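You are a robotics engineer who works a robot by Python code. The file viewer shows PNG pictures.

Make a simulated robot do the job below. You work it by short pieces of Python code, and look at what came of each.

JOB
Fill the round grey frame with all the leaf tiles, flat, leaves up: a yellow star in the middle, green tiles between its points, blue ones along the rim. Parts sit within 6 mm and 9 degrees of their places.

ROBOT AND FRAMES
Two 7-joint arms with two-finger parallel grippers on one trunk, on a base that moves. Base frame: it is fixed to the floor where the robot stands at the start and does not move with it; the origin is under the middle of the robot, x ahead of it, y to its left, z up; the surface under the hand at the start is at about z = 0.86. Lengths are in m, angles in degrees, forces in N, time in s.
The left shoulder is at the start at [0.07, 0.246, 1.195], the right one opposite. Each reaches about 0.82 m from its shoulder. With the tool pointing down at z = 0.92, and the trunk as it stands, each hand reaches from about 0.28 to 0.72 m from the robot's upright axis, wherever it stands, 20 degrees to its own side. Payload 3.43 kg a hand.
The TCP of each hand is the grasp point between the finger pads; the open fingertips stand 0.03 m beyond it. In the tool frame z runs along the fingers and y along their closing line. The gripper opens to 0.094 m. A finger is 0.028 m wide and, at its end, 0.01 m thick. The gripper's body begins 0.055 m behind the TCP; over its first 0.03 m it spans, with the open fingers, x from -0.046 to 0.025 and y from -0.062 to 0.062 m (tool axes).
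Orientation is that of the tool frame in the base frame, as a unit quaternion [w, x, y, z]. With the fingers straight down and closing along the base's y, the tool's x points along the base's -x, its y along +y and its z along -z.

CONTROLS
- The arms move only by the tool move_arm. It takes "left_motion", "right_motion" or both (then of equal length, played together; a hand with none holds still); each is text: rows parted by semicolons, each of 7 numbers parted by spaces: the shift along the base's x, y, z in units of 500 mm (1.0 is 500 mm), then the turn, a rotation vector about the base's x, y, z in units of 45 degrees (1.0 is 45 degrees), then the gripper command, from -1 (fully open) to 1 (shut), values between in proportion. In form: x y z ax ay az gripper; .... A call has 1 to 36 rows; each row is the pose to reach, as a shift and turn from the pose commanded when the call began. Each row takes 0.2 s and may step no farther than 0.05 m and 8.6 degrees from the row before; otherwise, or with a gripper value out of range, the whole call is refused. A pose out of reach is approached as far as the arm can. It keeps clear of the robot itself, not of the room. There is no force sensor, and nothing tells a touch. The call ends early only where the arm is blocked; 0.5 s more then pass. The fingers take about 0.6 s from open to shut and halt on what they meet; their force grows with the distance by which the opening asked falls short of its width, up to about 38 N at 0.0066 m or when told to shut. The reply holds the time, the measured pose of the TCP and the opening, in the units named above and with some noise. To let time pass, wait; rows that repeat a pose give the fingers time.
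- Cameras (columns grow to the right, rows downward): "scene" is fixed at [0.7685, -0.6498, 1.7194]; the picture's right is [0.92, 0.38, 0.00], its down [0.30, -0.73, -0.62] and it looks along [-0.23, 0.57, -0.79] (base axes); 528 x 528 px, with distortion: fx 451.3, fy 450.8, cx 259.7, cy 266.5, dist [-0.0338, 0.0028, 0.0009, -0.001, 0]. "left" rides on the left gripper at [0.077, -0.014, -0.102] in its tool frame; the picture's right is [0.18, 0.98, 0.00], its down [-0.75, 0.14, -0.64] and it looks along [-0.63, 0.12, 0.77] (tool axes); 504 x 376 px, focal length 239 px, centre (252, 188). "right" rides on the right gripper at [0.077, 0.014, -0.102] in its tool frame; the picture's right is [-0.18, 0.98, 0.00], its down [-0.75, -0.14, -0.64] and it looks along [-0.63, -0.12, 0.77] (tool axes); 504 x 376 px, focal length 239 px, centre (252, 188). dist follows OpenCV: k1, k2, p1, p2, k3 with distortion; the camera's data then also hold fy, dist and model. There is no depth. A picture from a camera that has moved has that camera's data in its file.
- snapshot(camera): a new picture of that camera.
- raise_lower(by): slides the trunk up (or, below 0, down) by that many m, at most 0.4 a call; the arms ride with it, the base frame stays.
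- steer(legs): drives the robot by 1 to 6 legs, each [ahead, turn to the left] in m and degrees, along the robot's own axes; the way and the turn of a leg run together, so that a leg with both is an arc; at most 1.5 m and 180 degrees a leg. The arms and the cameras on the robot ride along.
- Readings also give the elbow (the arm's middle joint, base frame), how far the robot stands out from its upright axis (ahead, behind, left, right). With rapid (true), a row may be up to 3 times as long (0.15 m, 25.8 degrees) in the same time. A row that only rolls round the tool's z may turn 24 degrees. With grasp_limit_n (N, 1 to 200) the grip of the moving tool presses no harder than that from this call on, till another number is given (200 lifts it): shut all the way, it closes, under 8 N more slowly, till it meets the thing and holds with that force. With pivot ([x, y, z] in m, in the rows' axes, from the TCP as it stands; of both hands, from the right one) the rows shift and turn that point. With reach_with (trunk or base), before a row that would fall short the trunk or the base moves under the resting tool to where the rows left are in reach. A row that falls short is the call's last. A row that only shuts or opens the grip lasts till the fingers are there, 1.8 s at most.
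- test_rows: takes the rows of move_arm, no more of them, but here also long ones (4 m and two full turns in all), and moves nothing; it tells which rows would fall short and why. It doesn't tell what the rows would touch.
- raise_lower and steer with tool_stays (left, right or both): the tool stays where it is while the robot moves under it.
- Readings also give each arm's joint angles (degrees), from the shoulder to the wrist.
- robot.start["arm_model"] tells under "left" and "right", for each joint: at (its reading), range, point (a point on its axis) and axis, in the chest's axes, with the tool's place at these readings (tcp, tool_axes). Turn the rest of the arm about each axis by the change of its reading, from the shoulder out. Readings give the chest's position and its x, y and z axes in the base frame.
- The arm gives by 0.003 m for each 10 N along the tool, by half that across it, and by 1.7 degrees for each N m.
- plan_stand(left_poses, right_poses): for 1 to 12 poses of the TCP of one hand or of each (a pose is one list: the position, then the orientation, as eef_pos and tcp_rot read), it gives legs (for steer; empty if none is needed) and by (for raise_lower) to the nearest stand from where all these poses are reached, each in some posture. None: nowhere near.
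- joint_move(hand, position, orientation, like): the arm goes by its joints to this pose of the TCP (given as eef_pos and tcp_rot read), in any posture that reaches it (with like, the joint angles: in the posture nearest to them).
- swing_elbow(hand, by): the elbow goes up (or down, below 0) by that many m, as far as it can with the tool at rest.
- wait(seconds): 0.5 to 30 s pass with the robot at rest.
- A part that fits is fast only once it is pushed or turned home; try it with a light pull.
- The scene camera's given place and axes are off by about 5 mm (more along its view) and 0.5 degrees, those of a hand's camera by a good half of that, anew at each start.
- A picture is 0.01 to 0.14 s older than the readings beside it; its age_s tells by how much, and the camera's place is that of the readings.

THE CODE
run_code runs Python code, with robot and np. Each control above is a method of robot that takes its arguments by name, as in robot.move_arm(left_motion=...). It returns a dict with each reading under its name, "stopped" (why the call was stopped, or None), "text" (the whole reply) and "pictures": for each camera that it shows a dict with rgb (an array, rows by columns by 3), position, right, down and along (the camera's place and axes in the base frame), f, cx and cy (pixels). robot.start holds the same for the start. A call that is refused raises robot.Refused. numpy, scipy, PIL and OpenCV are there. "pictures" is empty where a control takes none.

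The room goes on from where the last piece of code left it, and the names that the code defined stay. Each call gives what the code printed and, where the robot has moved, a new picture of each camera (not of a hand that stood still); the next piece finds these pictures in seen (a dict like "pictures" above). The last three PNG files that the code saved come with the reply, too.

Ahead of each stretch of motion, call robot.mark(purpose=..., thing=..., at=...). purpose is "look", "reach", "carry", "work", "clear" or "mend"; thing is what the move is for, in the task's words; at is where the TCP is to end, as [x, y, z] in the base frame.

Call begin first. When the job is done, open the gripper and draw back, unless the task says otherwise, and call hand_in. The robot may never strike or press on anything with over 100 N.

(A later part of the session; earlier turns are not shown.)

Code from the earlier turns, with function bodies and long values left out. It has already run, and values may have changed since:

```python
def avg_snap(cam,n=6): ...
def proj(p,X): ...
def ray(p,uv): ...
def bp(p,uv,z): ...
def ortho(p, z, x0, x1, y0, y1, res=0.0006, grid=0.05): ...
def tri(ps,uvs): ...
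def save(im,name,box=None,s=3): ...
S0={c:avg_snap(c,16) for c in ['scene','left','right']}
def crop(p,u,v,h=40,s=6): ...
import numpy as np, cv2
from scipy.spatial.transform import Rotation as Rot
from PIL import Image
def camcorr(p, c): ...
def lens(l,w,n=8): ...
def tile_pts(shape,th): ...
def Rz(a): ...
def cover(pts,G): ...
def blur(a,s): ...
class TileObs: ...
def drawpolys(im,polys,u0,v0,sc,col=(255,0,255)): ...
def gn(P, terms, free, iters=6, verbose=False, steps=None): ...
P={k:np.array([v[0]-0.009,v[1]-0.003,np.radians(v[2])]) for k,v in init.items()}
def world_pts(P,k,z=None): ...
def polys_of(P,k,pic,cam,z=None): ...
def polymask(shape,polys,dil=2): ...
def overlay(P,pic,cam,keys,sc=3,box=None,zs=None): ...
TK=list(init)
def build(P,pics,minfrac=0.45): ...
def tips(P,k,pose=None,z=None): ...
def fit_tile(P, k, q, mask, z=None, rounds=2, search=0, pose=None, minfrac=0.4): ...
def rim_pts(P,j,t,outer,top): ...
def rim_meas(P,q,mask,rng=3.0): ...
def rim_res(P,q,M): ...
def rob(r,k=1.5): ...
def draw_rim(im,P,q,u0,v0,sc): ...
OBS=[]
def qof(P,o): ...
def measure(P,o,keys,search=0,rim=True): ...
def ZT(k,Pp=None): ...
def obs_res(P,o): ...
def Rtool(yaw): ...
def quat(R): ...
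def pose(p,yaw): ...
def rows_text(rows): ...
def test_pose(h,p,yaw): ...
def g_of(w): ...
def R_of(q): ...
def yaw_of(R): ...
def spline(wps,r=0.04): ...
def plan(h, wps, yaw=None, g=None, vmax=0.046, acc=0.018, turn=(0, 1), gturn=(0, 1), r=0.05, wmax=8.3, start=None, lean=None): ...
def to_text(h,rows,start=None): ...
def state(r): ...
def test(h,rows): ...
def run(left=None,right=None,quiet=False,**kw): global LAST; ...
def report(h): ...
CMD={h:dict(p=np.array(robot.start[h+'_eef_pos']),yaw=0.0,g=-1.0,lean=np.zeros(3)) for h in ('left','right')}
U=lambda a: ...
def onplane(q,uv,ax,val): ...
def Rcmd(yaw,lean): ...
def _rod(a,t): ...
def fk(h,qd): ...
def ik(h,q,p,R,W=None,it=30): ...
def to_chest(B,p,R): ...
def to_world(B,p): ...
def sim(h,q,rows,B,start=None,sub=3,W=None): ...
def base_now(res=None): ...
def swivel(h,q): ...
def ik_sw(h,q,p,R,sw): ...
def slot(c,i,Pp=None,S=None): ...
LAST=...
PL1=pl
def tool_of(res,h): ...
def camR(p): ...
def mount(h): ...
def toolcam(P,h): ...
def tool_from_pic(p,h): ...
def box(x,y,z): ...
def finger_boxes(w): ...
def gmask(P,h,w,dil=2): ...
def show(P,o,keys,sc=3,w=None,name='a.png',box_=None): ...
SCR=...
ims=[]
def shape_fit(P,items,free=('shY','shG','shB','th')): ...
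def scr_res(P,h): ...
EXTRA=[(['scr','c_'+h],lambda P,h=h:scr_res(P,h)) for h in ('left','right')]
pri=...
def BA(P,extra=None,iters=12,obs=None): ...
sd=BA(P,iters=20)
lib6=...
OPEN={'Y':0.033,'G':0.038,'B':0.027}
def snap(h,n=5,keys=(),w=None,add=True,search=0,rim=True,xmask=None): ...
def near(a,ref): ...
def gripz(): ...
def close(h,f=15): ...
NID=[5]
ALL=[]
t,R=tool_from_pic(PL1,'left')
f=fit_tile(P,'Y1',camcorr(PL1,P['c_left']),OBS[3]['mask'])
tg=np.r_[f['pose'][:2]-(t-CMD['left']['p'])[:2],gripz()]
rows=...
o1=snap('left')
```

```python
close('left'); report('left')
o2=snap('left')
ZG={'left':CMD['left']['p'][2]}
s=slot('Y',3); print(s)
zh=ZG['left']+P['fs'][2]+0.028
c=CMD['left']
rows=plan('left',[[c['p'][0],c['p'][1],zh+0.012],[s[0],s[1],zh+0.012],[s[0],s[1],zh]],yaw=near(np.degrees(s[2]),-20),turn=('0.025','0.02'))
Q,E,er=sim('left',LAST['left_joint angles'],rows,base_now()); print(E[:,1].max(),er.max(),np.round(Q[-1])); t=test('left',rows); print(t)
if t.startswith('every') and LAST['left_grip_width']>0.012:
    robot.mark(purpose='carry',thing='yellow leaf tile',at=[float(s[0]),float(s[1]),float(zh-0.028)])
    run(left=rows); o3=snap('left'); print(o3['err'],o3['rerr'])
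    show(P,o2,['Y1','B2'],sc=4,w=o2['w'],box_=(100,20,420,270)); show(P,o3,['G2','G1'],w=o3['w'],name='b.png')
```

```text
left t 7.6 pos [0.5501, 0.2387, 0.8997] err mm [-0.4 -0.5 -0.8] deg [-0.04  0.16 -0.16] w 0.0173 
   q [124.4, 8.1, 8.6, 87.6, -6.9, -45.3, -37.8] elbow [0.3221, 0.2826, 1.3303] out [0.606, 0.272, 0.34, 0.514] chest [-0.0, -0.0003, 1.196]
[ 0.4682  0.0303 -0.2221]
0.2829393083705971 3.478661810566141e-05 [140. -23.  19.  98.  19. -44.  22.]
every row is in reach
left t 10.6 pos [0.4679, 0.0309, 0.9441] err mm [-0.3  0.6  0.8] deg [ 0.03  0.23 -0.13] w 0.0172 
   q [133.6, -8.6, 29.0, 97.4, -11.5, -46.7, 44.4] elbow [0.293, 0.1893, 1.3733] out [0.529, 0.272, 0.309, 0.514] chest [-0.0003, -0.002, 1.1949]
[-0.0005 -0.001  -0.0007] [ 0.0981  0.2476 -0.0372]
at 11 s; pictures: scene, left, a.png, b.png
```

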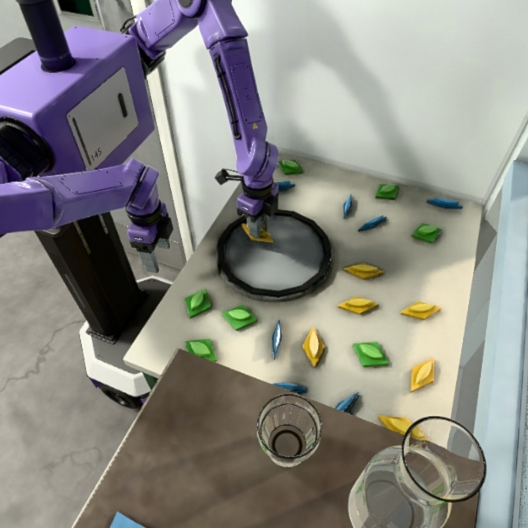

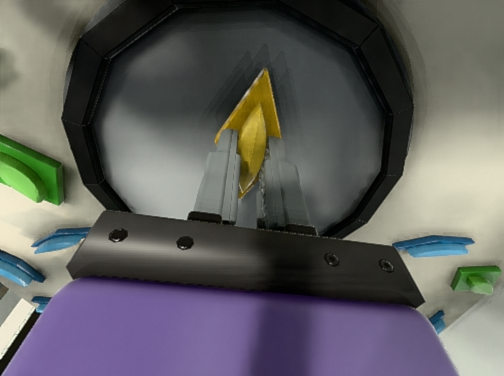

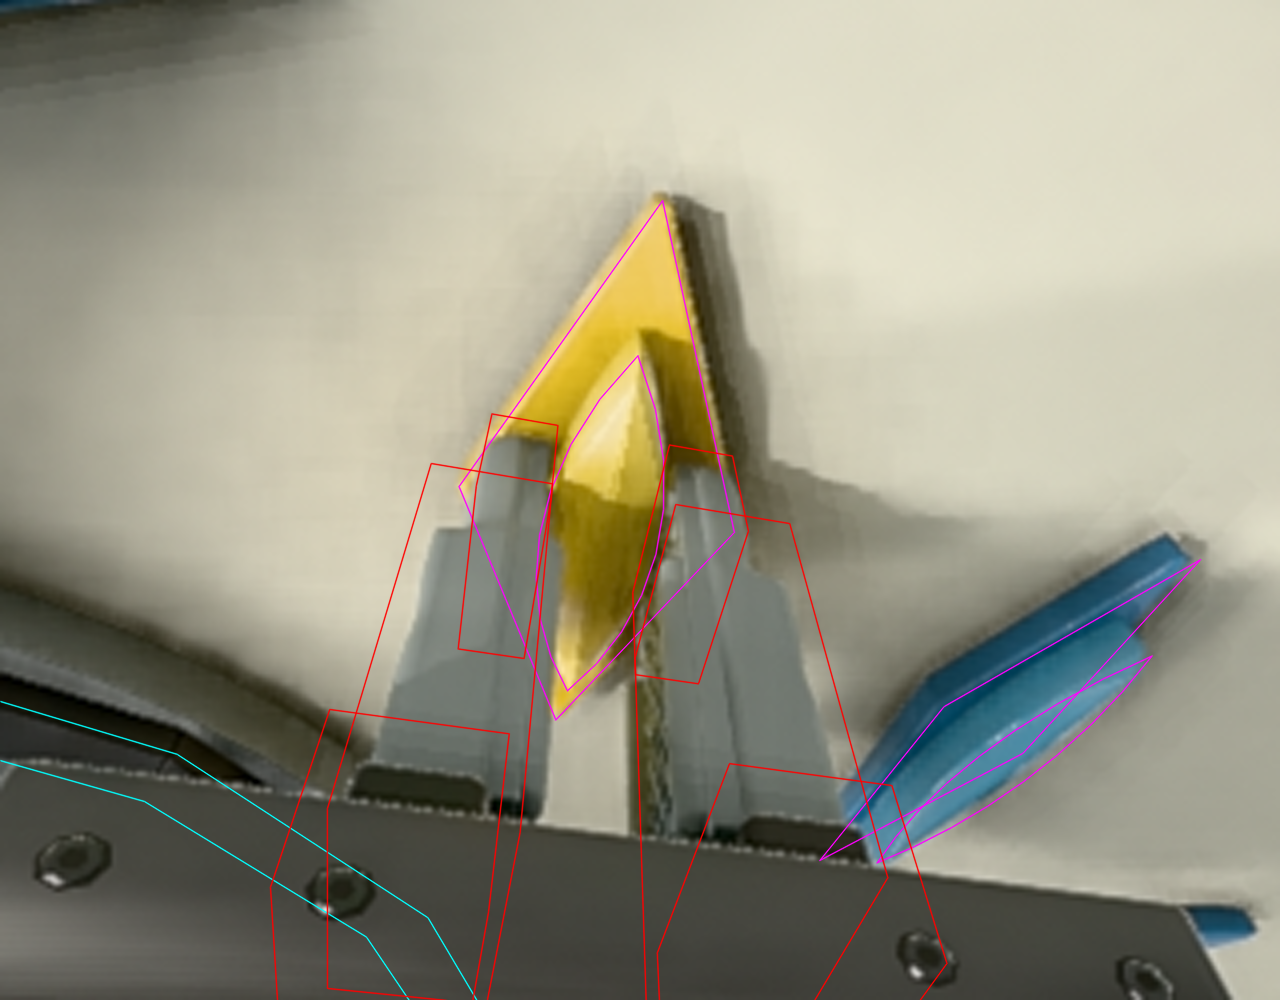

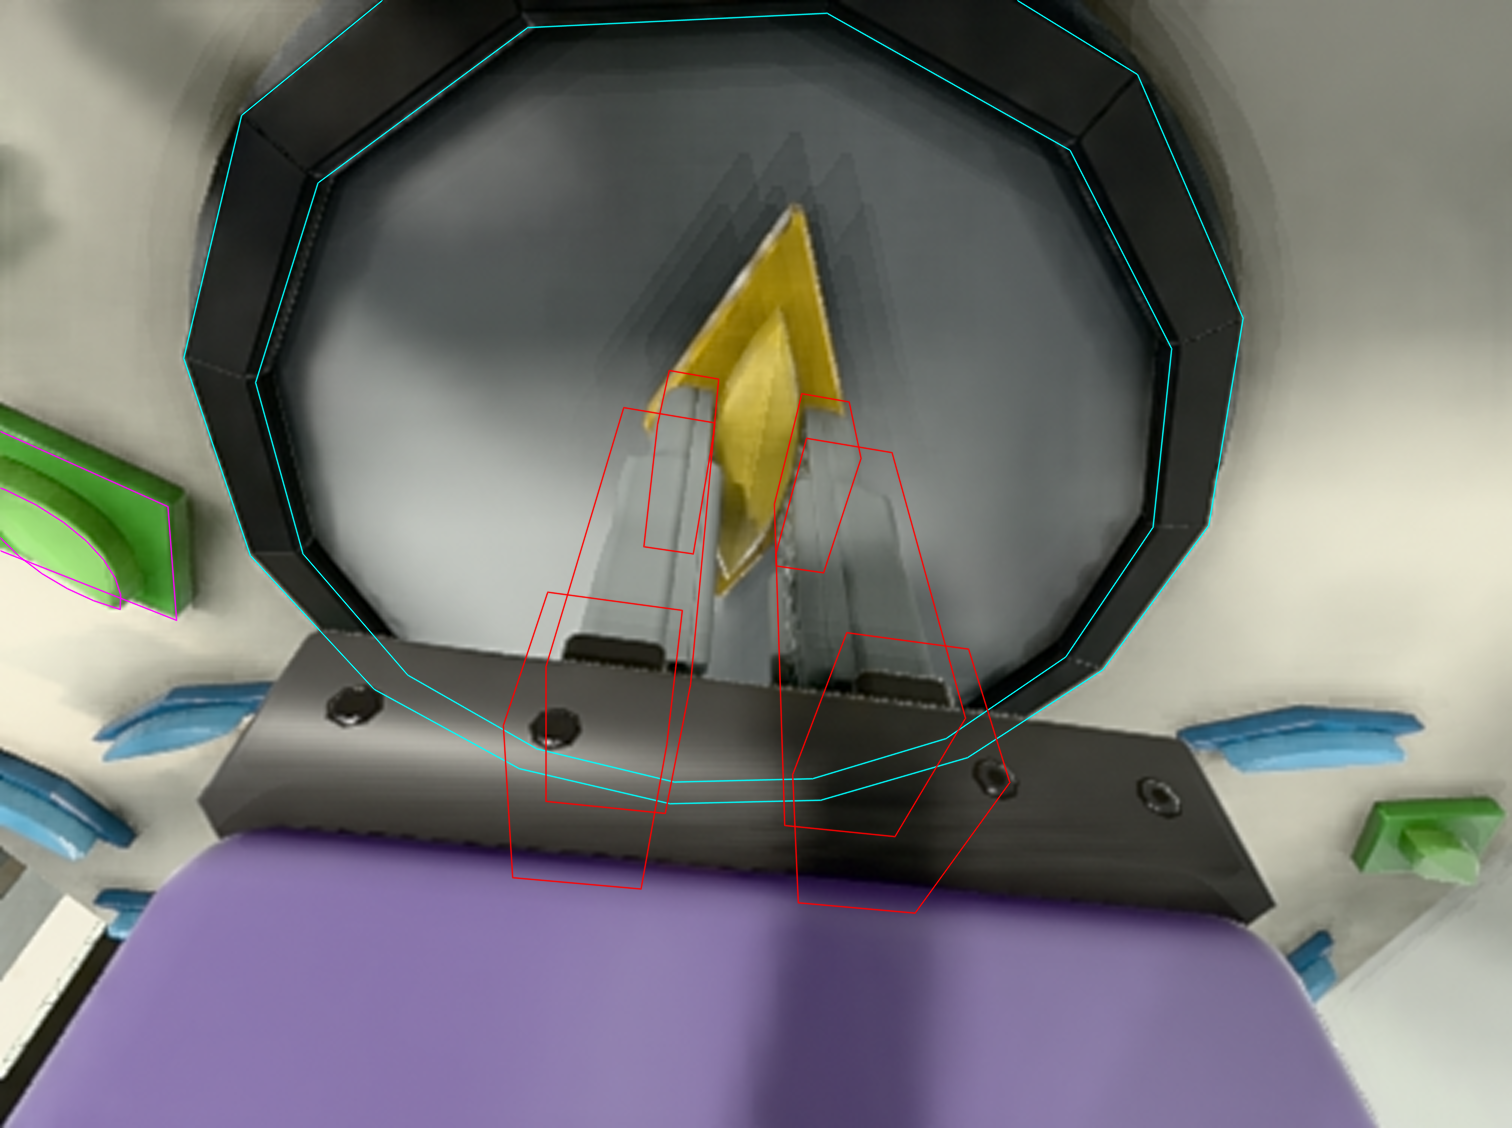

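```python
lib7 = r'''
FLIP=np.diag([-1.,1,-1])
def held_cam(o):
    # camera in a frame that rides with the tool: origin TCP, z up (lean taken out), x along the tile
    q=toolcam(P,o['cam']); M=Rot.from_rotvec(np.radians(o['cmd']['lean'])).as_matrix()@FLIP
    q={k:(M@v if k in('position','right','down','along') else v) for k,v in q.items()}; q['rgb']=o['pic']['rgb']; return q
def held_polys(o,k,pose,dz):
    q=held_cam(o); return [proj(q,w@Rz(pose[2]).T+[pose[0],pose[1],dz]) for w in tile_pts(P['sh'+k[0]],P['th'])]
def sil_mask(polys,dil=1,shape=(376,504)):
    return polymask(shape,[cv2.convexHull(np.vstack(polys[i:i+2]).astype(np.float32))[:,0] for i in (0,2)],dil)
def fit_held(o,k,dz,init=(0,0,0),xmask=None):
    m=gmask(P,o['cam'],o['w'],2)
    if xmask is not None: m=m|xmask
    return fit_tile(P,k,held_cam(o),m,z=dz,pose=init,rounds=3,minfrac=0.2)
def addobs(o,keys,rim=True,search=0,minfrac=0.5):
    P.setdefault('n%d'%o['id'],np.zeros(6)); q=qof(P,o); o['tiles']={}; sil={}
    for k in ON:
        W=world_pts(P,k,ZT(k))
        if ((W[0]-q['position'])@q['along']).min()>0.04:
            pl=[proj(q,a) for a in W]
            if np.abs(pl[0]).max()<1500: sil[k]=sil_mask(pl,1,o['mask'].shape)
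    for k in keys:
        if k not in sil or not sil[k].any(): continue
        m=o['mask'].copy()
        for j in sil:
            if j!=k: m|=sil[j]
        f=fit_tile(P,k,q,m,z=ZT(k),search=search,minfrac=minfrac)
        if f and np.linalg.norm(f['pose'][:2]-P[k][:2])<0.005+search*1.5: o['tiles'][k]=(f['uv'],0.35/f['frac']**2); o.setdefault('fits',{})[k]=f
    m=o['mask'].copy()
    for j in sil: m|=sil[j]
    o['rim']=rim_meas(P,q,m) if rim else np.zeros((0,8))
    if not any(o is x for x in OBS): OBS.append(o)
def pr_(sd,keys):
    for k in keys:
        if k in sd: print('  ',k,np.round(P[k]*1e3,1),np.round(sd[k]*1e3,1))
'''
open('lib7.py','w').write(lib7); exec(lib7)
ON=list(TK)
addobs(o1,['Y1','B2'],rim=False)
dz=P['z0'][0]-ZG['left']+0.0005
f2=fit_held(o2,'Y1',dz); f3=fit_held(o3,'Y1',dz); print(f2,f3,sep='\n')
ON.remove('Y1'); o3['mask']|=sil_mask(held_polys(o3,'Y1',f3['pose'],dz),3)
addobs(o3,['G2','B5','B2','G6','Y4']); print(o3['tiles'].keys(),len(o3['rim']))
sd=BA(P); pr_(sd,['c_scene','c_left','c_right','z0','F','fs','n%d'%o1['id'],'n%d'%o3['id']])
print([round(np.sqrt(np.mean(obs_res(P,o)**2)),2) for o in OBS]); M=o3['rim']; rr=rim_res(P,qof(P,o3),M)
for j in range(14):
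    for ou in (0,1):
        m=(M[:,0]==j)&(M[:,2]==ou)
        if m.any(): print(j,ou,M[m,3][0],np.round(rr[m],1),end=' | ')
im=show(P,o3,[],sc=7,name=None,box_=(180,50,320,220)); pl=held_polys(o3,'Y1',f3['pose'],dz); drawpolys(im,pl,180,50,7); drawpolys(im,[0,pl[0],0,pl[2]],180,50,7,(0,255,0)); Image.fromarray(im).save('a.png')
q=qof(P,o3); print('\nwall line',bp(q,U([(1297,1000),(1500,830)]),P['z0'][0]))
```

```text
{'pose': array([-0.0005,  0.0009,  0.0032]), 'frac': np.float64(0.609100310237849), 'rms': np.float64(20.876748995699135), 'sd': array([0.0002, 0.0001, 0.0046]), 'uv': array([[242.3883, 187.0423],
       [261.0692,  97.289 ]])}
{'pose': array([-0.0011,  0.0007,  0.0091]), 'frac': np.float64(0.6136924342105263), 'rms': np.float64(11.577615970913527), 'sd': array([0.0001, 0.0001, 0.0028]), 'uv': array([[242.5603, 186.4325],
       [260.6626,  96.1093]])}
dict_keys(['G2', 'B5', 'B2', 'G6']) 45
   c_scene [-2.3  4.9  3.8  7.  -9.1  1.8] [2.1 2.1 2.3 1.8 1.8 1.4]
   c_left [ 2.1  1.5 -3.7  0.8  0.9 -1.3] [0.5 1.1 1.5 1.7 1.5 1.2]
   c_right [-1.8  1.2 -5.   2.3  2.8 -5. ] [0.5 1.1 1.6 1.8 1.6 1.3]
   z0 [861.4] [1.8]
   F [516.5  19.3 227.5] [0.7 0.4 5.1]
   fs [124.4 140.   14.4   7.3] [0.3 0.3 0.4 0.5]
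   n5 [ 0.1 -0.  -0.1  0.1  0.2  0. ] [0.4 0.4 0.4 1.2 1.1 1.2]
   n7 [ 0.1  0.5 -0.1 -0.5 -0.4 -0.4] [0.4 0.4 0.3 1.  0.9 0.9]
[np.float64(0.37), np.float64(0.45), np.float64(0.51), np.float64(0.3), np.float64(0.36), np.float64(0.39), np.float64(0.38)]
1 0 0.0 [-0.3 -0.1] | 1 1 1.0 [-0.  -0.1] | 2 0 0.0 [-0.2 -0.2 -0.2 -0.1 -0.1] | 2 1 1.0 [ 0.   0.1  0.  -0.  -0.1] | 3 0 0.0 [-0.4 -0.3 -0.3 -0.3] | 3 1 1.0 [ 0.1 -0.6 -0.  -0.  -0.1] | 4 1 1.0 [-2.5] | 7 0 0.0 [0.1 0.2 0.2] | 7 1 1.0 [0.3 0.2 0.2] | 8 1 1.0 [ 0.   0.  -0.  -0.1] | 9 0 0.0 [0.2] | 9 1 1.0 [-0.  -0.1 -0.1 -0.  -0.1] | 10 0 0.0 [-0.1 -0.   0. ] | 10 1 1.0 [-0.1 -0.1] | 
wall line [[0.9467 0.385  0.8614]
 [0.7278 0.3874 0.8614]]
at 11 s; pictures: a.png
```

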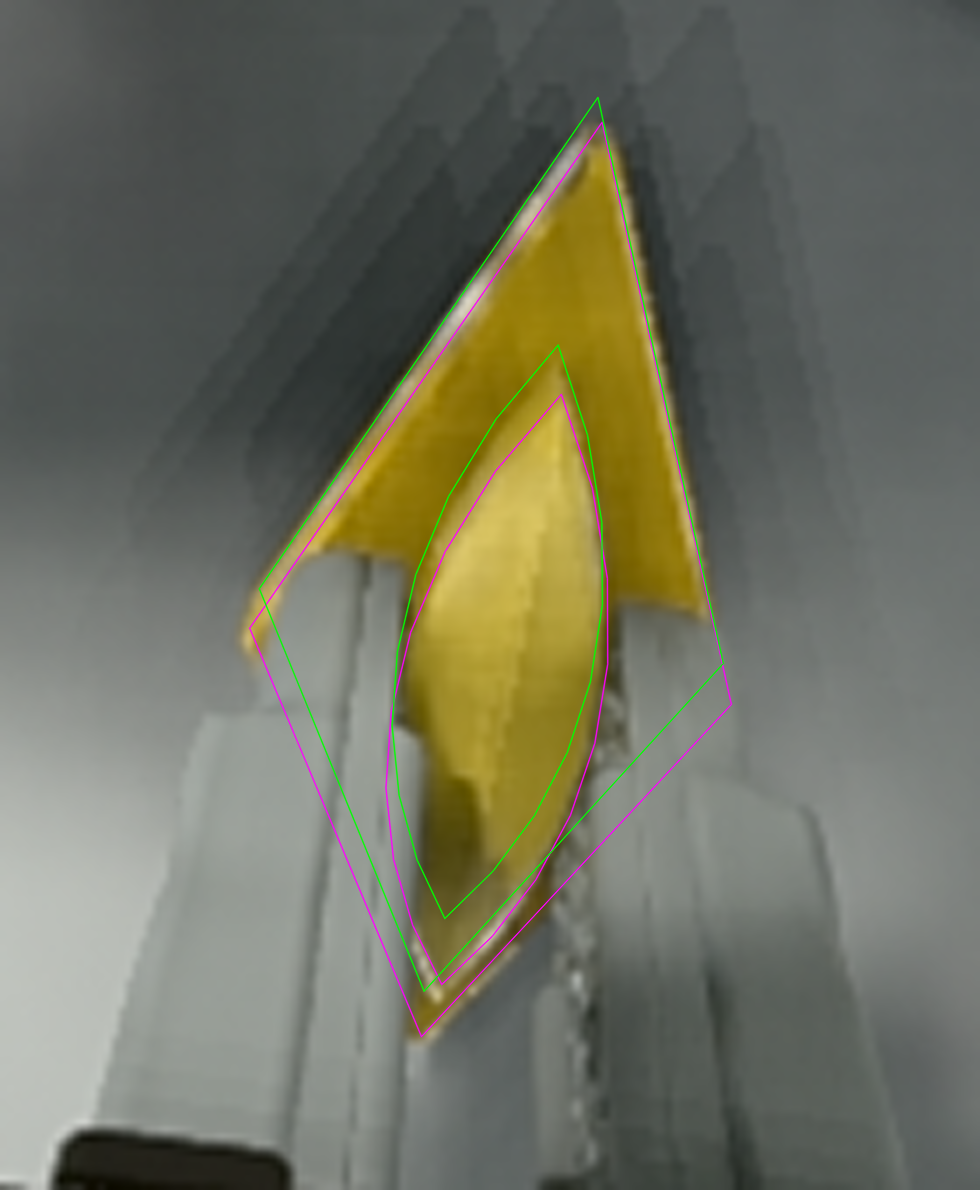

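```python
lib8 = r'''
def true_tool(o):
    q=qof(P,o); m=toolcam(P,o['cam']); R=camR(q)@camR(m).T; return q['position']-R@m['position'],R
def held_world(o,pose,dz):
    t,R=true_tool(o); M=R@(Rot.from_rotvec(np.radians(o['cmd']['lean'])).as_matrix()@FLIP).T
    c=t+M@np.array([pose[0],pose[1],dz+0.008]); d=M@np.array([np.cos(pose[2]),np.sin(pose[2]),0])
    return np.array([c[0],c[1],np.arctan2(d[1],d[0])]),c[2]-0.008
def dang(a,b): return (a-b+np.pi/2)%np.pi-np.pi/2
'''
open('lib8.py','w').write(lib8); exec(lib8)
hp=(f2['pose']+f3['pose'])/2; hw,zb=held_world(o3,hp,dz); s=slot('Y',3); print(hw,zb,s,P['z0']+P['fs'][2])
c=CMD['left']; tg=np.r_[c['p'][:2]+s[:2]-hw[:2],ZG['left']+P['fs'][2]-0.0002]; yaw=c['yaw']+np.degrees(dang(s[2],hw[2])); print(tg-c['p'],yaw-c['yaw'])
rows=plan('left',[[tg[0],tg[1],tg[2]+0.016],tg],yaw=yaw,turn=(0,0.5),acc=0.005,r=0.01); print(rows[:,:5])
robot.mark(purpose='carry',thing='yellow leaf tile',at=[float(v) for v in tg])
run(left=rows); o4=snap('left')
f4=fit_held(o4,'Y1',dz,init=hp); print(f4['pose'])
o4['mask']|=sil_mask(held_polys(o4,'Y1',f4['pose'],dz),3); addobs(o4,['G2']); sd=BA(P,iters=5); print(held_world(o4,f4['pose'],dz),slot('Y',3),P['z0']+P['fs'][2])
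```

```text
[ 0.4673  0.0304 -0.2166] 0.9037444829071053 [ 0.4681  0.0302 -0.2213] [0.8757]
[ 0.0008 -0.0002 -0.0286] -0.27214795307926565
[[  0.4684   0.0303   0.9403 -12.7831   1.    ]
 [  0.4687   0.0302   0.9337 -12.9089   1.    ]
 [  0.469    0.0302   0.9244 -12.9973   1.    ]
 [  0.469    0.0302   0.9177 -12.9973   1.    ]
 [  0.469    0.0302   0.9147 -12.9973   1.    ]]
left t 12.0 pos [0.4697, 0.0306, 0.9161] err mm [0.7 0.4 1.4] deg [0.01 0.11 0.14] w 0.0172 
   q [129.9, -10.3, 27.3, 95.9, -12.9, -43.5, 43.6] elbow [0.3053, 0.1829, 1.3547] out [0.53, 0.272, 0.31, 0.514] chest [-0.0008, -0.002, 1.195]
[-0.001   0.0013  0.0146]
(array([ 0.4686,  0.0313, -0.2098]), np.float64(0.8766244858470602)) [ 0.4683  0.0303 -0.22  ] [0.8759]
at 12 s; pictures: scene, left
```

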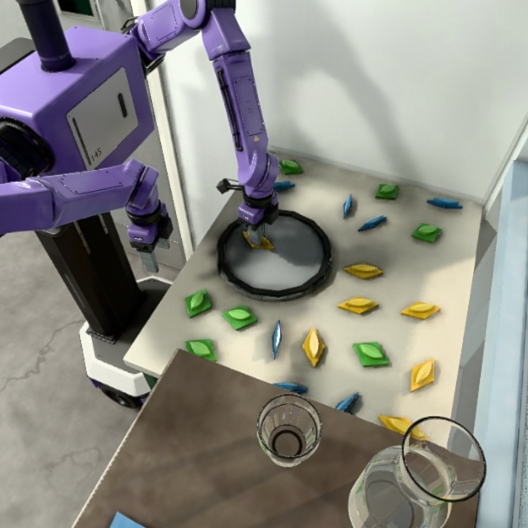

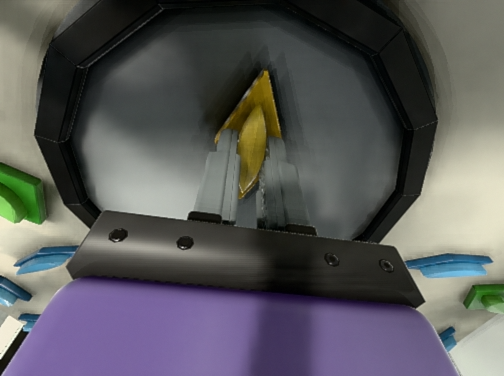

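```python
def hold_row(h,g): c=CMD[h]; return np.r_[c['p'],c['yaw'],g,c['lean']]
c=CMD['left']; r0=hold_row('left',g_of(OPEN['Y'])); park=[0.31,0.11,1.0]
rows=np.vstack([r0,plan('left',[c['p']+[0,0,0.07],park],yaw=0,turn=('0.04',1),start=state(r0))])
t=test('left',rows); print(t)
if t.startswith('every'):
    robot.mark(purpose='clear',thing='yellow leaf tile',at=park)
    run(left=rows); print(swivel('left',LAST['left_joint angles']))
    P['Y1p']=held_world(o4,f4['pose'],dz)[0]; ON.append('Y1p')
    def scene_check(keys,box_=(205,195,345,310),sc=9,name='a.png',fit=True):
        o=dict(pic=avg_snap('scene',3),cam='scene',id=-1,mask=np.zeros((528,528),bool)); q=qof(P,o)
        if fit:
            for k in keys:
                m=o['mask'].copy()
                for j in ON:
                    if j!=k and j.endswith('p'): m|=sil_mask([proj(q,a) for a in world_pts(P,j,ZT(j))],0,m.shape)
                f=fit_tile(P,k,q,m,z=ZT(k))
                if f: print(k,'scene minus model mm,deg',np.round((f['pose']-P[k])*[1e3,1e3,57.3],1),round(f['frac'],2))
        show(P,o,keys,sc=sc,box_=box_,name=name); return o
    scene_check(['Y1p'])
    for H in (20,46):
        Bq=np.array([0.09,0,1.195,H]); print(H,to_world(Bq,fk('left',LAST['left_joint angles'])[2][[1,3,5]]))
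```

```text
every row is in reach
left t 14.6 pos [0.3097, 0.1089, 0.9992] err mm [-0.3 -1.1 -0.8] deg [-0.34 -0.11  0.  ] w 0.0333 
   q [164.6, 1.0, 30.4, 139.4, -9.1, -33.2, 53.4] elbow [0.1715, 0.239, 1.4674] out [0.37, 0.272, 0.311, 0.514] chest [-0.0004, -0.0022, 1.1954]
8.571245857989103
Y1p scene minus model mm,deg [-0.4  1.3 -1.4] 1
20 [[0.0713 0.2553 1.1951]
 [0.1703 0.2808 1.4677]
 [0.3429 0.21   1.1886]]
46 [[-0.0387  0.2213  1.1951]
 [ 0.0391  0.2875  1.4677]
 [ 0.2253  0.2996  1.1886]]
at 15 s; pictures: scene, left, a.png
```

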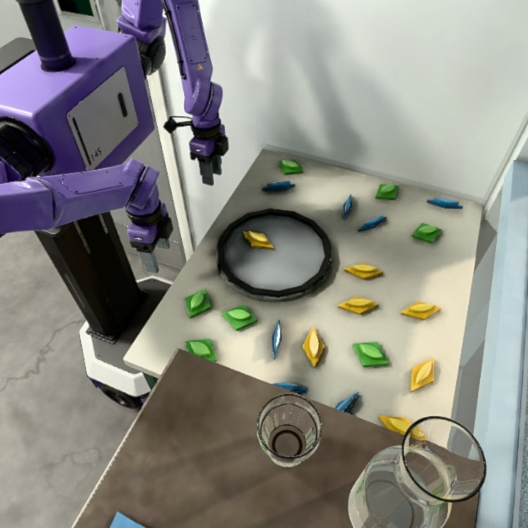

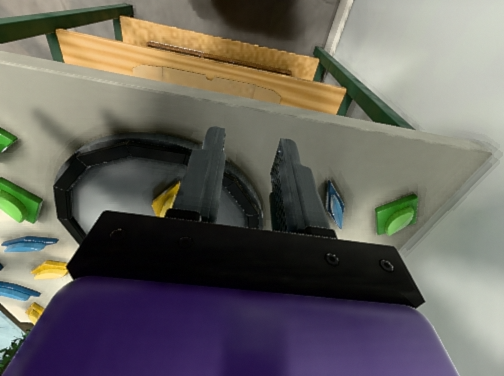

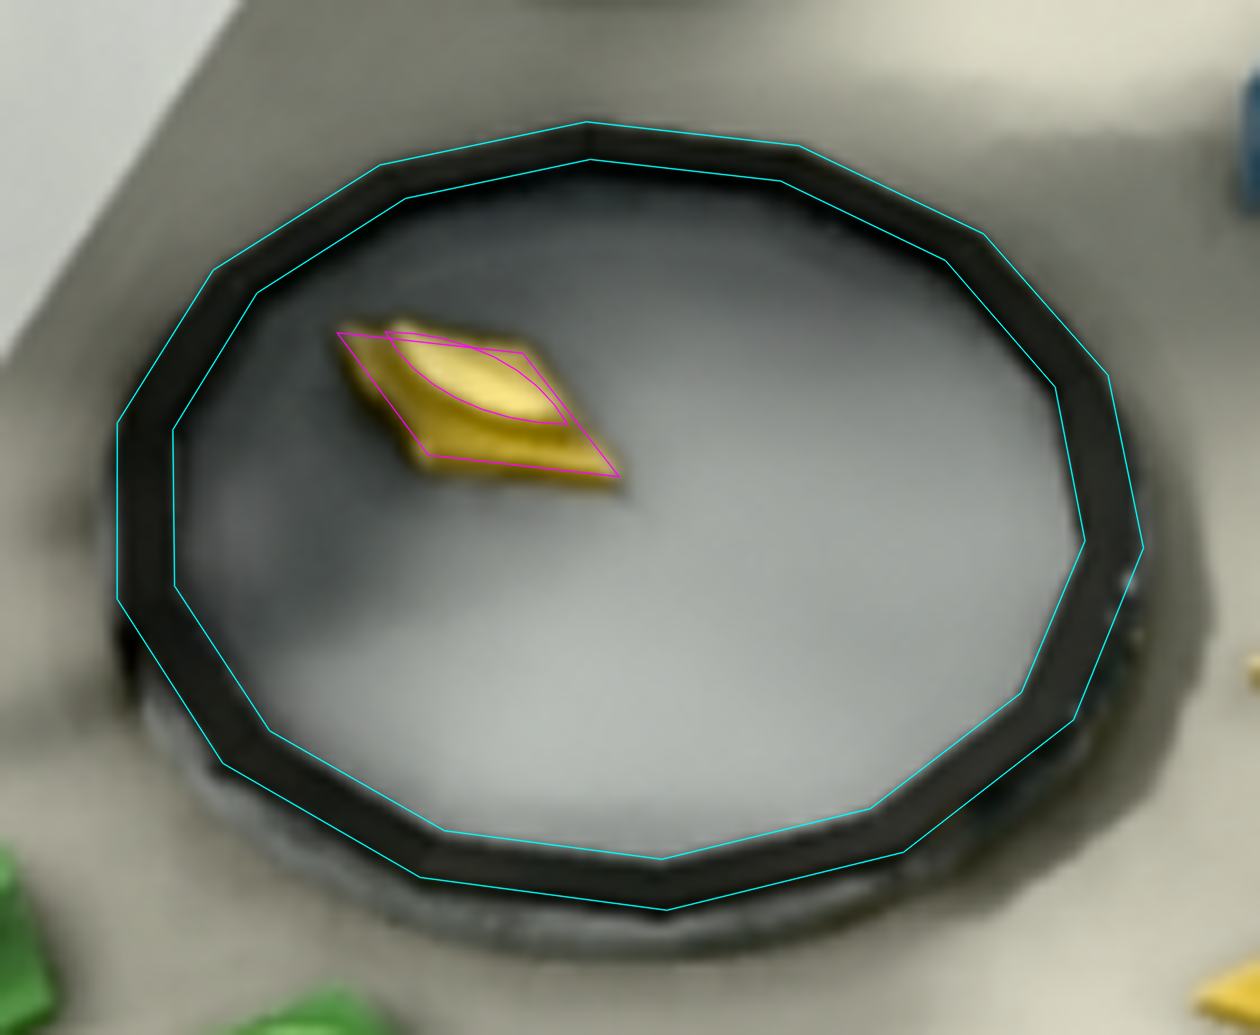

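```python
o5=snap('left',8); addobs(o5,['G7','B1','G2','B5','Y4','B6']); print(o5['tiles'].keys(),len(o5['rim'])); sd=BA(P,iters=6); pr_(sd,['c_left','z0','F','fs'])
save(255*(o5['pic']['rgb']/255)**0.8,'a.png',(280,0,504,270),5.5)
save(255*(o5['pic']['rgb']/255)**0.8,'b.png',(0,0,280,120),5)
```

```text
dict_keys(['G7', 'G2', 'B5', 'Y4']) 30
   c_left [ 2.   1.6 -4.4  0.6 -0.2 -0.6] [0.4 1.1 1.5 1.5 1.3 1.1]
   z0 [862.] [1.7]
   F [516.1  19.6 227.3] [0.6 0.4 3.9]
   fs [124.5 140.   14.2   7.6] [0.2 0.3 0.3 0.3]
at 15 s; pictures: a.png, b.png
```

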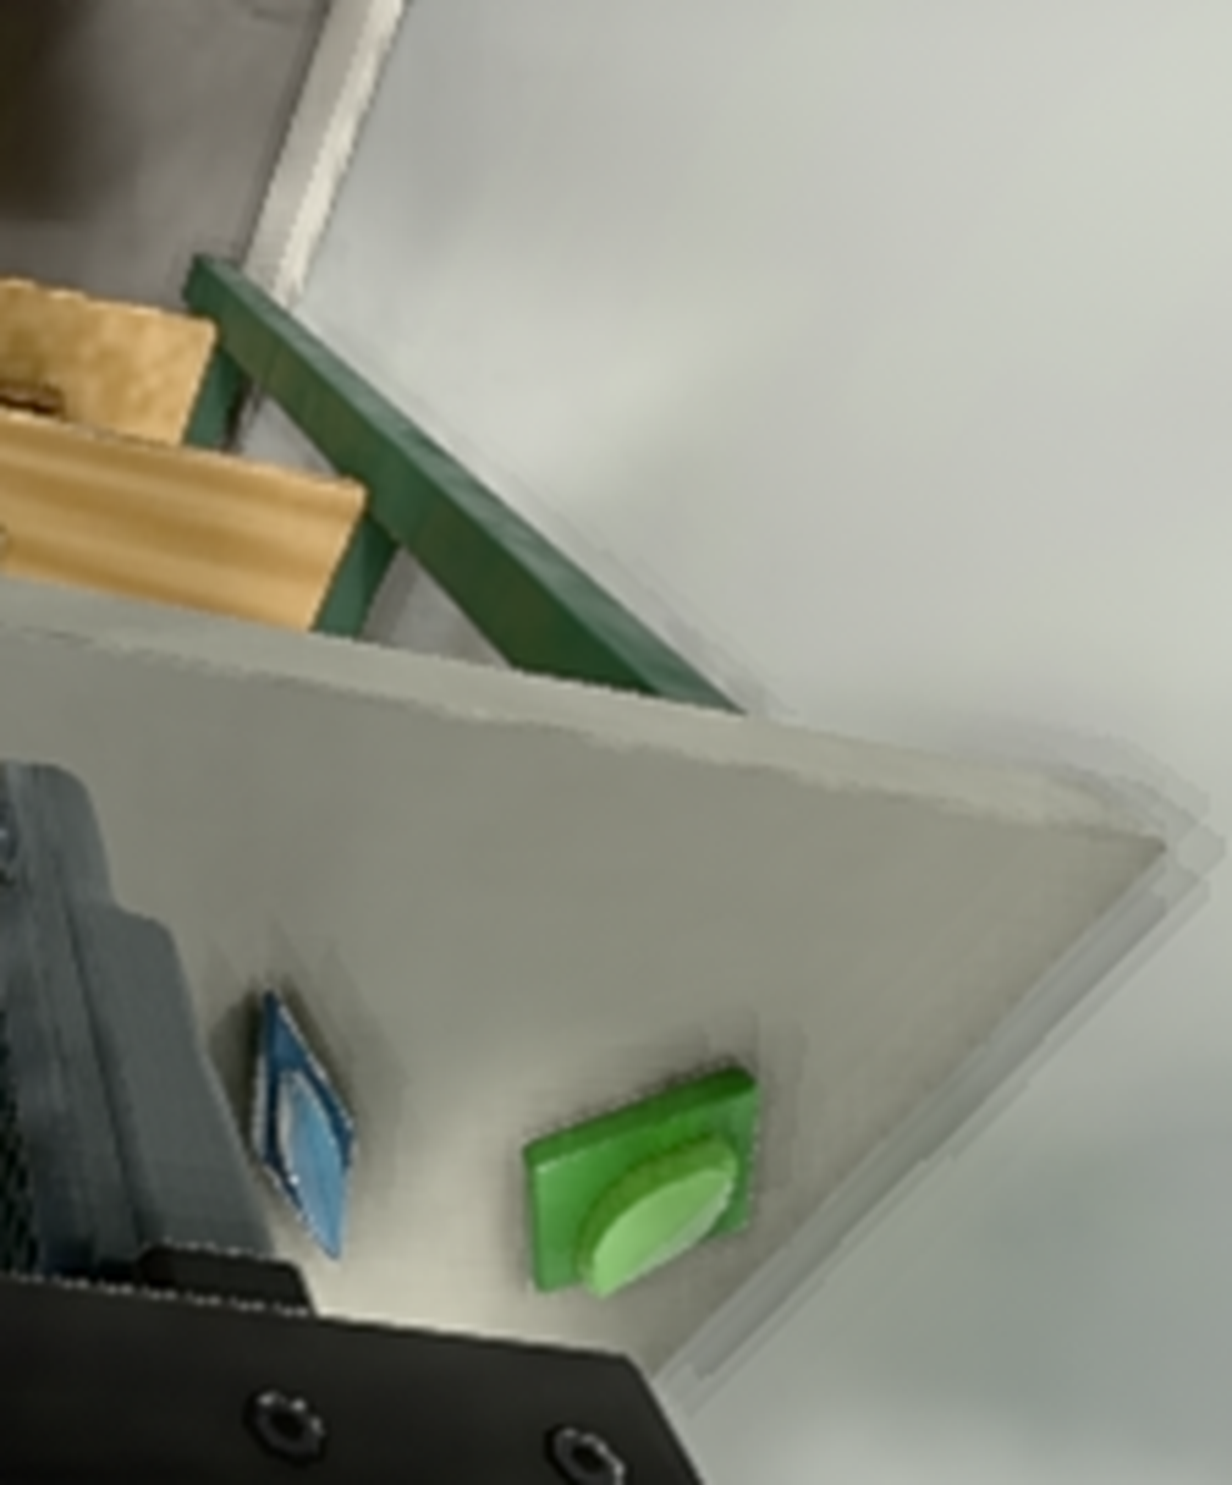

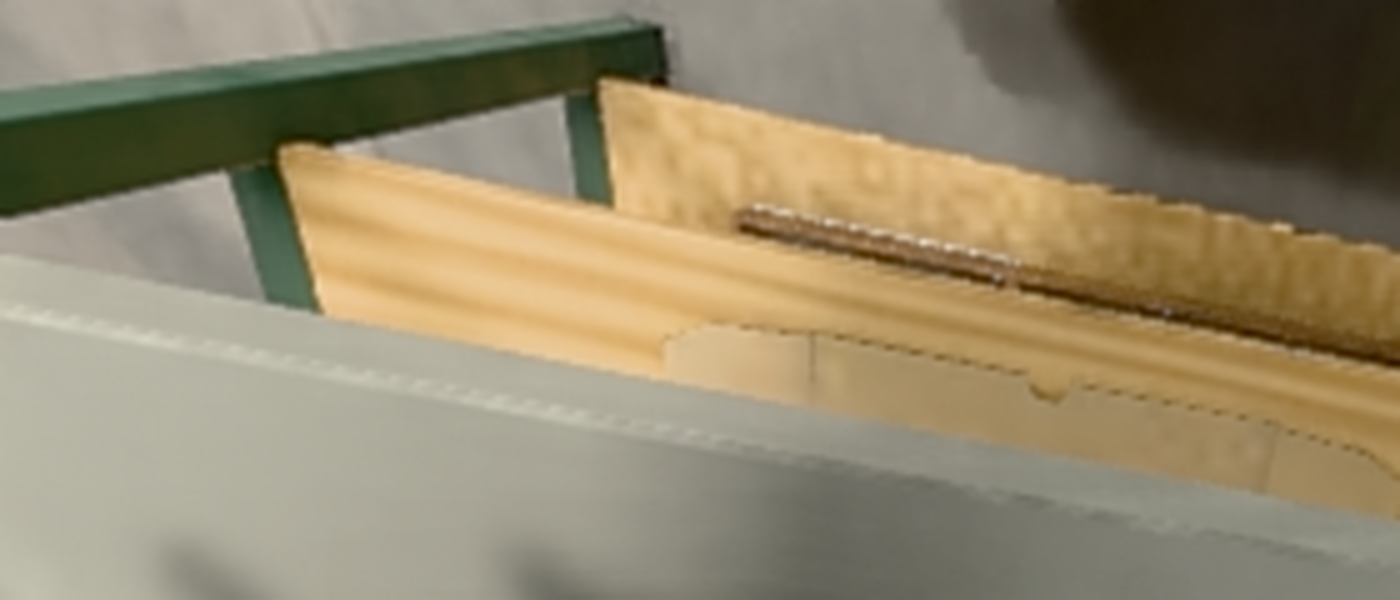

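```python
ql=qof(P,o5); qr=qof(P,OBS[4]); A=lambda a:np.array(a,float)/5.5+[280,0]-0.41; Bb=lambda a:np.array(a,float)/5-0.4
for nm,ul,ur in [('low shelf L',A((216,322)),U((1208,149))),('low shelf R',Bb((600,80)),U((606,153))),('up shelf L',A((365,486)),U((1412,228))),('up shelf R',Bb((280,147)),U((537,235))),('leg L inner foot',A((197,254)),U((1172,113))),('leg R inner foot',Bb((661,27)),U((617,117)))]:
    print(nm,tri([ql,qr],[ul,ur]))
print('table corner',bp(ql,A([(1165,845),(655,1375)]),P['z0'][0]))
for z in (0,0.03,0.05): print('floor z',z,'wall foot L',bp(ql,A([(325,0),(243,270)]),z)[:,1],'R',bp(qr,U([(1237,0),(1200,105)]),z)[:,1])
# baseboard's upper edge: line along x, from both cameras
for nm,ul,ur in [('board top',A([(408,0),(297,305)]),U([(1302,0),(1252,125)])),('board foot',A([(325,0),(243,270)]),U([(1237,0),(1200,105)]))]:
    dl=ray(ql,ul).mean(0); dr=ray(qr,ur).mean(0); t=np.linalg.solve(np.c_[dl[1:],-dr[1:]],qr['position'][1:]-ql['position'][1:]); print(nm,(ql['position']+t[0]*dl)[1:])
```

```text
low shelf L (array([0.3805, 0.3659, 0.1347]), [array([ 0. , -0.1]), array([-0. ,  0.1])])
low shelf R (array([ 0.3839, -0.3285,  0.1293]), [array([-0. , -0.5]), array([0. , 0.5])])
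up shelf L (array([0.3807, 0.3667, 0.4675]), [array([ 0.1, -0.4]), array([-0.2,  0.4])])
up shelf R (array([ 0.3847, -0.3297,  0.4624]), [array([-0. , -0.5]), array([0. , 0.4])])
leg L inner foot (array([0.3599, 0.3691, 0.0178]), [array([-0.,  0.]), array([ 0., -0.])])
leg R inner foot (array([ 0.3624, -0.3308,  0.0123]), [array([-0. , -0.1]), array([0. , 0.1])])
table corner [[0.3258 0.3988 0.862 ]
 [0.5172 0.4001 0.862 ]]
floor z 0 wall foot L [0.4048 0.4103] R [0.4131 0.4102]
floor z 0.03 wall foot L [0.3964 0.4018] R [0.3974 0.3946]
floor z 0.05 wall foot L [0.3908 0.3961] R [0.3869 0.3842]
board top [0.4222 0.1106]
board foot [0.4024 0.0179]
at 15 s; pictures: none, as the robot has not moved
```

```python
def after_base(Bold,res):
    global LAST
    LAST=res; Bn=base_now(res); print('stopped',res['stopped'],'base',res['robot x, y, heading'],'chest',Bn,'out',res['stands out'])
    for h in CMD:
        pc=Rz(np.radians(Bold[3])).T@(CMD[h]['p']-Bold[:3]); pred=to_world(Bn,pc); rd=np.array(res[h+'_eef_pos'])
        t,R=tool_from_pic(robot.snapshot(camera=h)['pictures'][h],h)
        yw=CMD[h]['yaw']+Bn[3]-Bold[3]; Rc=Rcmd(yw,CMD[h]['lean'])
        e1=np.degrees(Rot.from_matrix(R_of(res[h+'_tcp_rot'])@Rc.T).as_rotvec()); e2=np.degrees(Rot.from_matrix(R@Rc.T).as_rotvec())
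        print(h,'pred',pred,'reading',np.round((rd-pred)*1e3,1),'camera',np.round((t-pred)*1e3,1),np.round(e1,2),np.round(e2,2))
        p=(pred+rd+t)/3; p[2]=CMD[h]['p'][2]+(Bn[2]-Bold[2] if abs(Bn[2]-Bold[2])>0.004 else 0)
        CMD[h]=dict(CMD[h],p=p,yaw=yw+(e1[2]+e2[2])/3)
Bold=base_now(); Bold[:2]=[0,-0.001]
robot.mark(purpose='reach',thing='yellow leaf tiles',at=[0.687,-0.188,0.90])
res=robot.steer(legs=[[0.085,0],[0,20]]); after_base(Bold,res); print(res['text'])
```

```text
stopped None base [0.0866, -0.0007, 20.0] chest [ 0.0844  0.001   1.1968 19.9988] out [0.37, 0.272, 0.311, 0.513]
left pred [0.3377 0.2113 1.0014] reading [ 0.3 -1.6 -3.2] camera [-0.1 -3.  -2.3] [-0.11 -0.02  0.04] [-0.09 -0.01  0.09]
right pred [ 0.4173 -0.0364  0.9714] reading [ 0.5 -0.1 -2.3] camera [ 1.6 -0.8 -1. ] [-0.17  0.19  0.02] [-0.12  0.28  0.01]
time_s: 17.2
left_eef_pos: [0.338, 0.2097, 0.9982]
left_tcp_rot: [0.0, -0.174, 0.985, -0.001]
left_grip_width: 0.0333
left_joint angles: [164.7, 0.8, 30.6, 139.3, -9.0, -33.5, 53.6]
left_elbow: [0.1651, 0.2764, 1.4676]
right_eef_pos: [0.4178, -0.0365, 0.9691]
right_tcp_rot: [-0.002, -0.259, 0.966, -0.001]
right_grip_width: 0.0601
right_joint angles: [131.8, 45.1, 43.9, 143.8, -63.2, -70.3, 94.2]
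right_elbow: [0.464, -0.3268, 1.3252]
trunk travel left (down, up): [-0.775, 0.065]
robot x, y, heading: [0.0866, -0.0007, 20.0]
stands out: [0.37, 0.272, 0.311, 0.513]
chest position: [0.0844, 0.001, 1.1968]
chest axes: [[0.9397, 0.342, -0.0005], [-0.342, 0.9397, -0.0003], [0.0004, 0.0004, 1.0]]
at 17 s; pictures: scene, right, left
```

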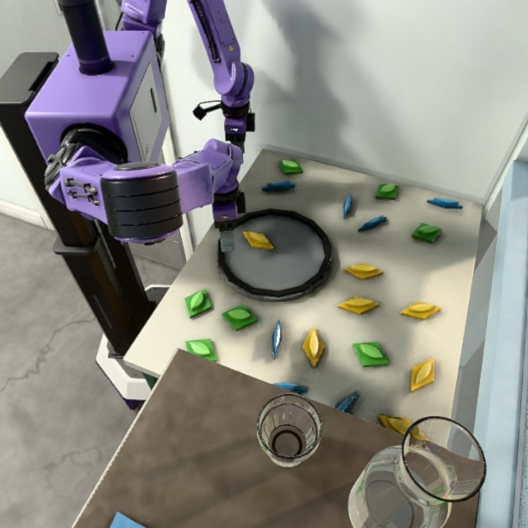

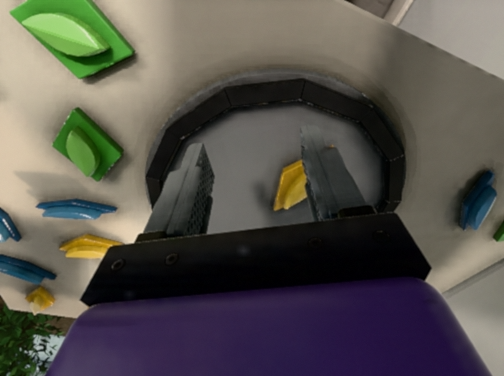

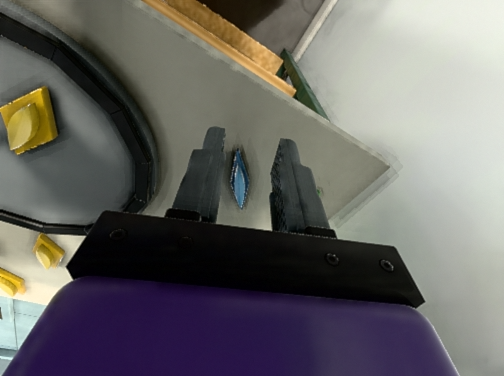

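```python
o6=snap('right',8); addobs(o6,['G1','G2','B5','Y4','B1','Y1p'],minfrac=0.45); o7=snap('left',8); addobs(o7,['B1','Y1p','Y2'])
osc=dict(pic=avg_snap('scene',3),cam='scene',id=NID[0],mask=np.zeros((528,528),bool)); NID[0]+=1
f=fit_tile(P,'Y1p',qof(P,osc),osc['mask'],z=ZT('Y1p')); osc['tiles']={'Y1p':(f['uv'],0.3)}; osc['rim']=np.zeros((0,8)); OBS.append(osc)
print(o6['tiles'].keys(),o7['tiles'].keys(),len(o6['rim']),len(o7['rim']))
sd=BA(P,iters=8); pr_(sd,['c_scene','c_left','c_right','z0','F','fs','Y1p','n%d'%o6['id'],'n%d'%o7['id']]); print(slot('Y',3))
print([round(np.sqrt(np.mean(obs_res(P,o)**2)),2) for o in OBS])
def posture(h,B,p,yaw,lean=(0,0,0),sw=None,q0=None):
    q0=np.array(LAST[h+'_joint angles']) if q0 is None else q0
    Bn=base_now(); c=CMD[h]; pc=Rz(np.radians(Bn[3])).T@(c['p']-Bn[:3]); st=dict(c,p=to_world(B,pc),yaw=c['yaw']+B[3]-Bn[3])
    rows=plan(h,[p],yaw=yaw,lean=lean,start=st); Q,E,er=sim(h,q0,rows,B,start=st,sub=2)
    return np.round(Q[-1]),np.round(E[-1],3),round(er[-1],4)
B20=base_now(); B46=B20.copy(); B46[3]=46
for k,yw in [('Y3',25),('Y2',16),('Y4',-70),('Y4',110)]: print(k,yw,posture('right',B20,[*P[k][:2],0.90],yw))
for i,yw in [(4,38),(5,90),(2,-64),(2,116),(6,-39),(6,141)]: print('slot',i,yw,posture('right',B20,[*slot('Y',i)[:2],0.93],yw))
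for k,yw in [('Y5',30),('Y6',72),('Y7',-9),('G4',-12),('G4',168)]: print('46',k,yw,posture('right',B46,[*P[k][:2],0.90],yw))
for c_,i,yw in [('Y',0,13),('Y',1,64),('Y',2,116),('Y',6,-39),('Y',6,141),('G',1,0)]: print('46 slot',i,yw,posture('right',B46,[*slot(c_,i)[:2],0.945],yw))
show(P,o6,ON,name='a.png');
```

```text
dict_keys(['G1', 'G2', 'B5', 'Y4', 'B1', 'Y1p']) dict_keys(['B1', 'Y1p', 'Y2']) 22 28
   c_scene [-3.4  4.2  2.   8.3 -8.6  2.4] [2.  2.1 2.1 1.8 1.8 1.3]
   c_left [ 2.4  2.2 -6.1  0.9  0.2 -0.6] [0.4 1.1 1.4 1.3 1.2 1. ]
   c_right [-2.   1.9 -7.4  3.4  2.6 -4.7] [0.4 1.1 1.4 1.5 1.3 1.1]
   z0 [863.5] [1.6]
   F [515.6  20.2 227.4] [0.5 0.3 3.6]
   fs [124.6 140.2  14.4   7.3] [0.2 0.2 0.3 0.3]
   Y1p [ 469.    30.9 -211.5] [0.6 0.5 6.9]
   n10 [-0.4 -0.5  0.1  0.7 -0.9 -0.2] [0.4 0.3 0.3 1.  1.  0.9]
   n11 [-0.2 -0.1  0.1  0.7  0.3 -0.5] [0.4 0.4 0.4 1.  1.  1. ]
[ 0.4673  0.0311 -0.2214]
[np.float64(0.37), np.float64(0.49), np.float64(0.51), np.float64(0.31), np.float64(0.64), np.float64(0.41), np.float64(0.4), np.float64(0.64), np.float64(0.55), np.float64(0.45), np.float64(0.56), np.float64(1.21)]
Y3 25 (array([101.,  34.,  51.,  70., -47., -75.,  43.]), array([ 0.519, -0.256,  1.228]), np.float64(0.0))
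Y2 16 (array([ 97.,  20.,  54.,  60., -44., -78.,  58.]), array([ 0.524, -0.181,  1.216]), np.float64(0.0))
Y4 -70 (array([124.,  54.,  26.,  95., -53., -64., 131.]), array([ 0.468, -0.361,  1.276]), np.float64(0.0))
Y4 110 (array([111.,  63.,  46.,  95., -61., -76., -42.]), array([ 0.458, -0.389,  1.231]), np.float64(0.0))
slot 4 38 (array([120.,  40.,  45., 130., -68., -68.,  80.]), array([ 0.492, -0.296,  1.297]), np.float64(0.0))
slot 5 90 (array([115.,  49.,  49., 125., -67., -75.,  21.]), array([ 0.488, -0.33 ,  1.268]), np.float64(0.0))
slot 2 -64 (array([127.,  16.,  40., 116., -51., -52., 171.]), array([ 0.481, -0.181,  1.349]), np.float64(0.0))
slot 2 116 (array([106.,  32.,  61., 116., -64., -78.,   6.]), array([ 0.517, -0.242,  1.256]), np.float64(0.0))
slot 6 -39 (array([125.,  34.,  37., 116., -57., -60., 137.]), array([ 0.489, -0.271,  1.322]), np.float64(0.0))
slot 6 141 (array([107.,  47.,  58., 116., -65., -80., -33.]), array([ 0.499, -0.317,  1.245]), np.float64(0.0))
46 Y5 30 (array([103.,  55.,  39.,  51., -34., -77.,  22.]), array([ 0.599, -0.148,  1.214]), np.float64(0.0))
46 Y6 72 (array([ 96.,  65.,  44.,  36., -30., -83., -39.]), array([ 0.592, -0.193,  1.19 ]), np.float64(0.0))
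46 Y7 -9 (array([ 63.,  77., 102.,  31., -52., -92.,  35.]), array([ 0.568, -0.25 ,  1.159]), np.float64(0.0))
46 G4 -12 (array([ 73.,  94.,  89.,  84., -62., -85.,  71.]), array([ 0.524, -0.317,  1.194]), np.float64(0.0))
46 G4 168 (array([  70.,   94.,   91.,   84.,  -62.,  -85., -109.]), array([ 0.524, -0.317,  1.195]), np.float64(0.0))
46 slot 0 13 (array([141.,  89.,  26., 134., -69., -97., 107.]), array([ 0.54 , -0.299,  1.193]), np.float64(0.0))
46 slot 1 64 (array([137.,  74.,  28., 134., -68., -83.,  61.]), array([ 0.565, -0.25 ,  1.249]), np.float64(0.0))
46 slot 2 116 (array([120.,  77.,  46., 141., -71., -90.,  19.]), array([ 0.569, -0.251,  1.222]), np.float64(0.0))
46 slot 6 -39 (array([ 59., 100., 106., 140., -70., -91., 153.]), array([ 0.507, -0.333,  1.216]), np.float64(0.0))
46 slot 6 141 (array([ 60., 100., 106., 140., -71., -92., -27.]), array([ 0.507, -0.333,  1.216]), np.float64(0.0))
46 slot 1 0 (array([136.,  53.,  28., 131., -65., -67., 126.]), array([ 0.572, -0.17 ,  1.312]), np.float64(0.0))
at 17 s; pictures: a.png
```

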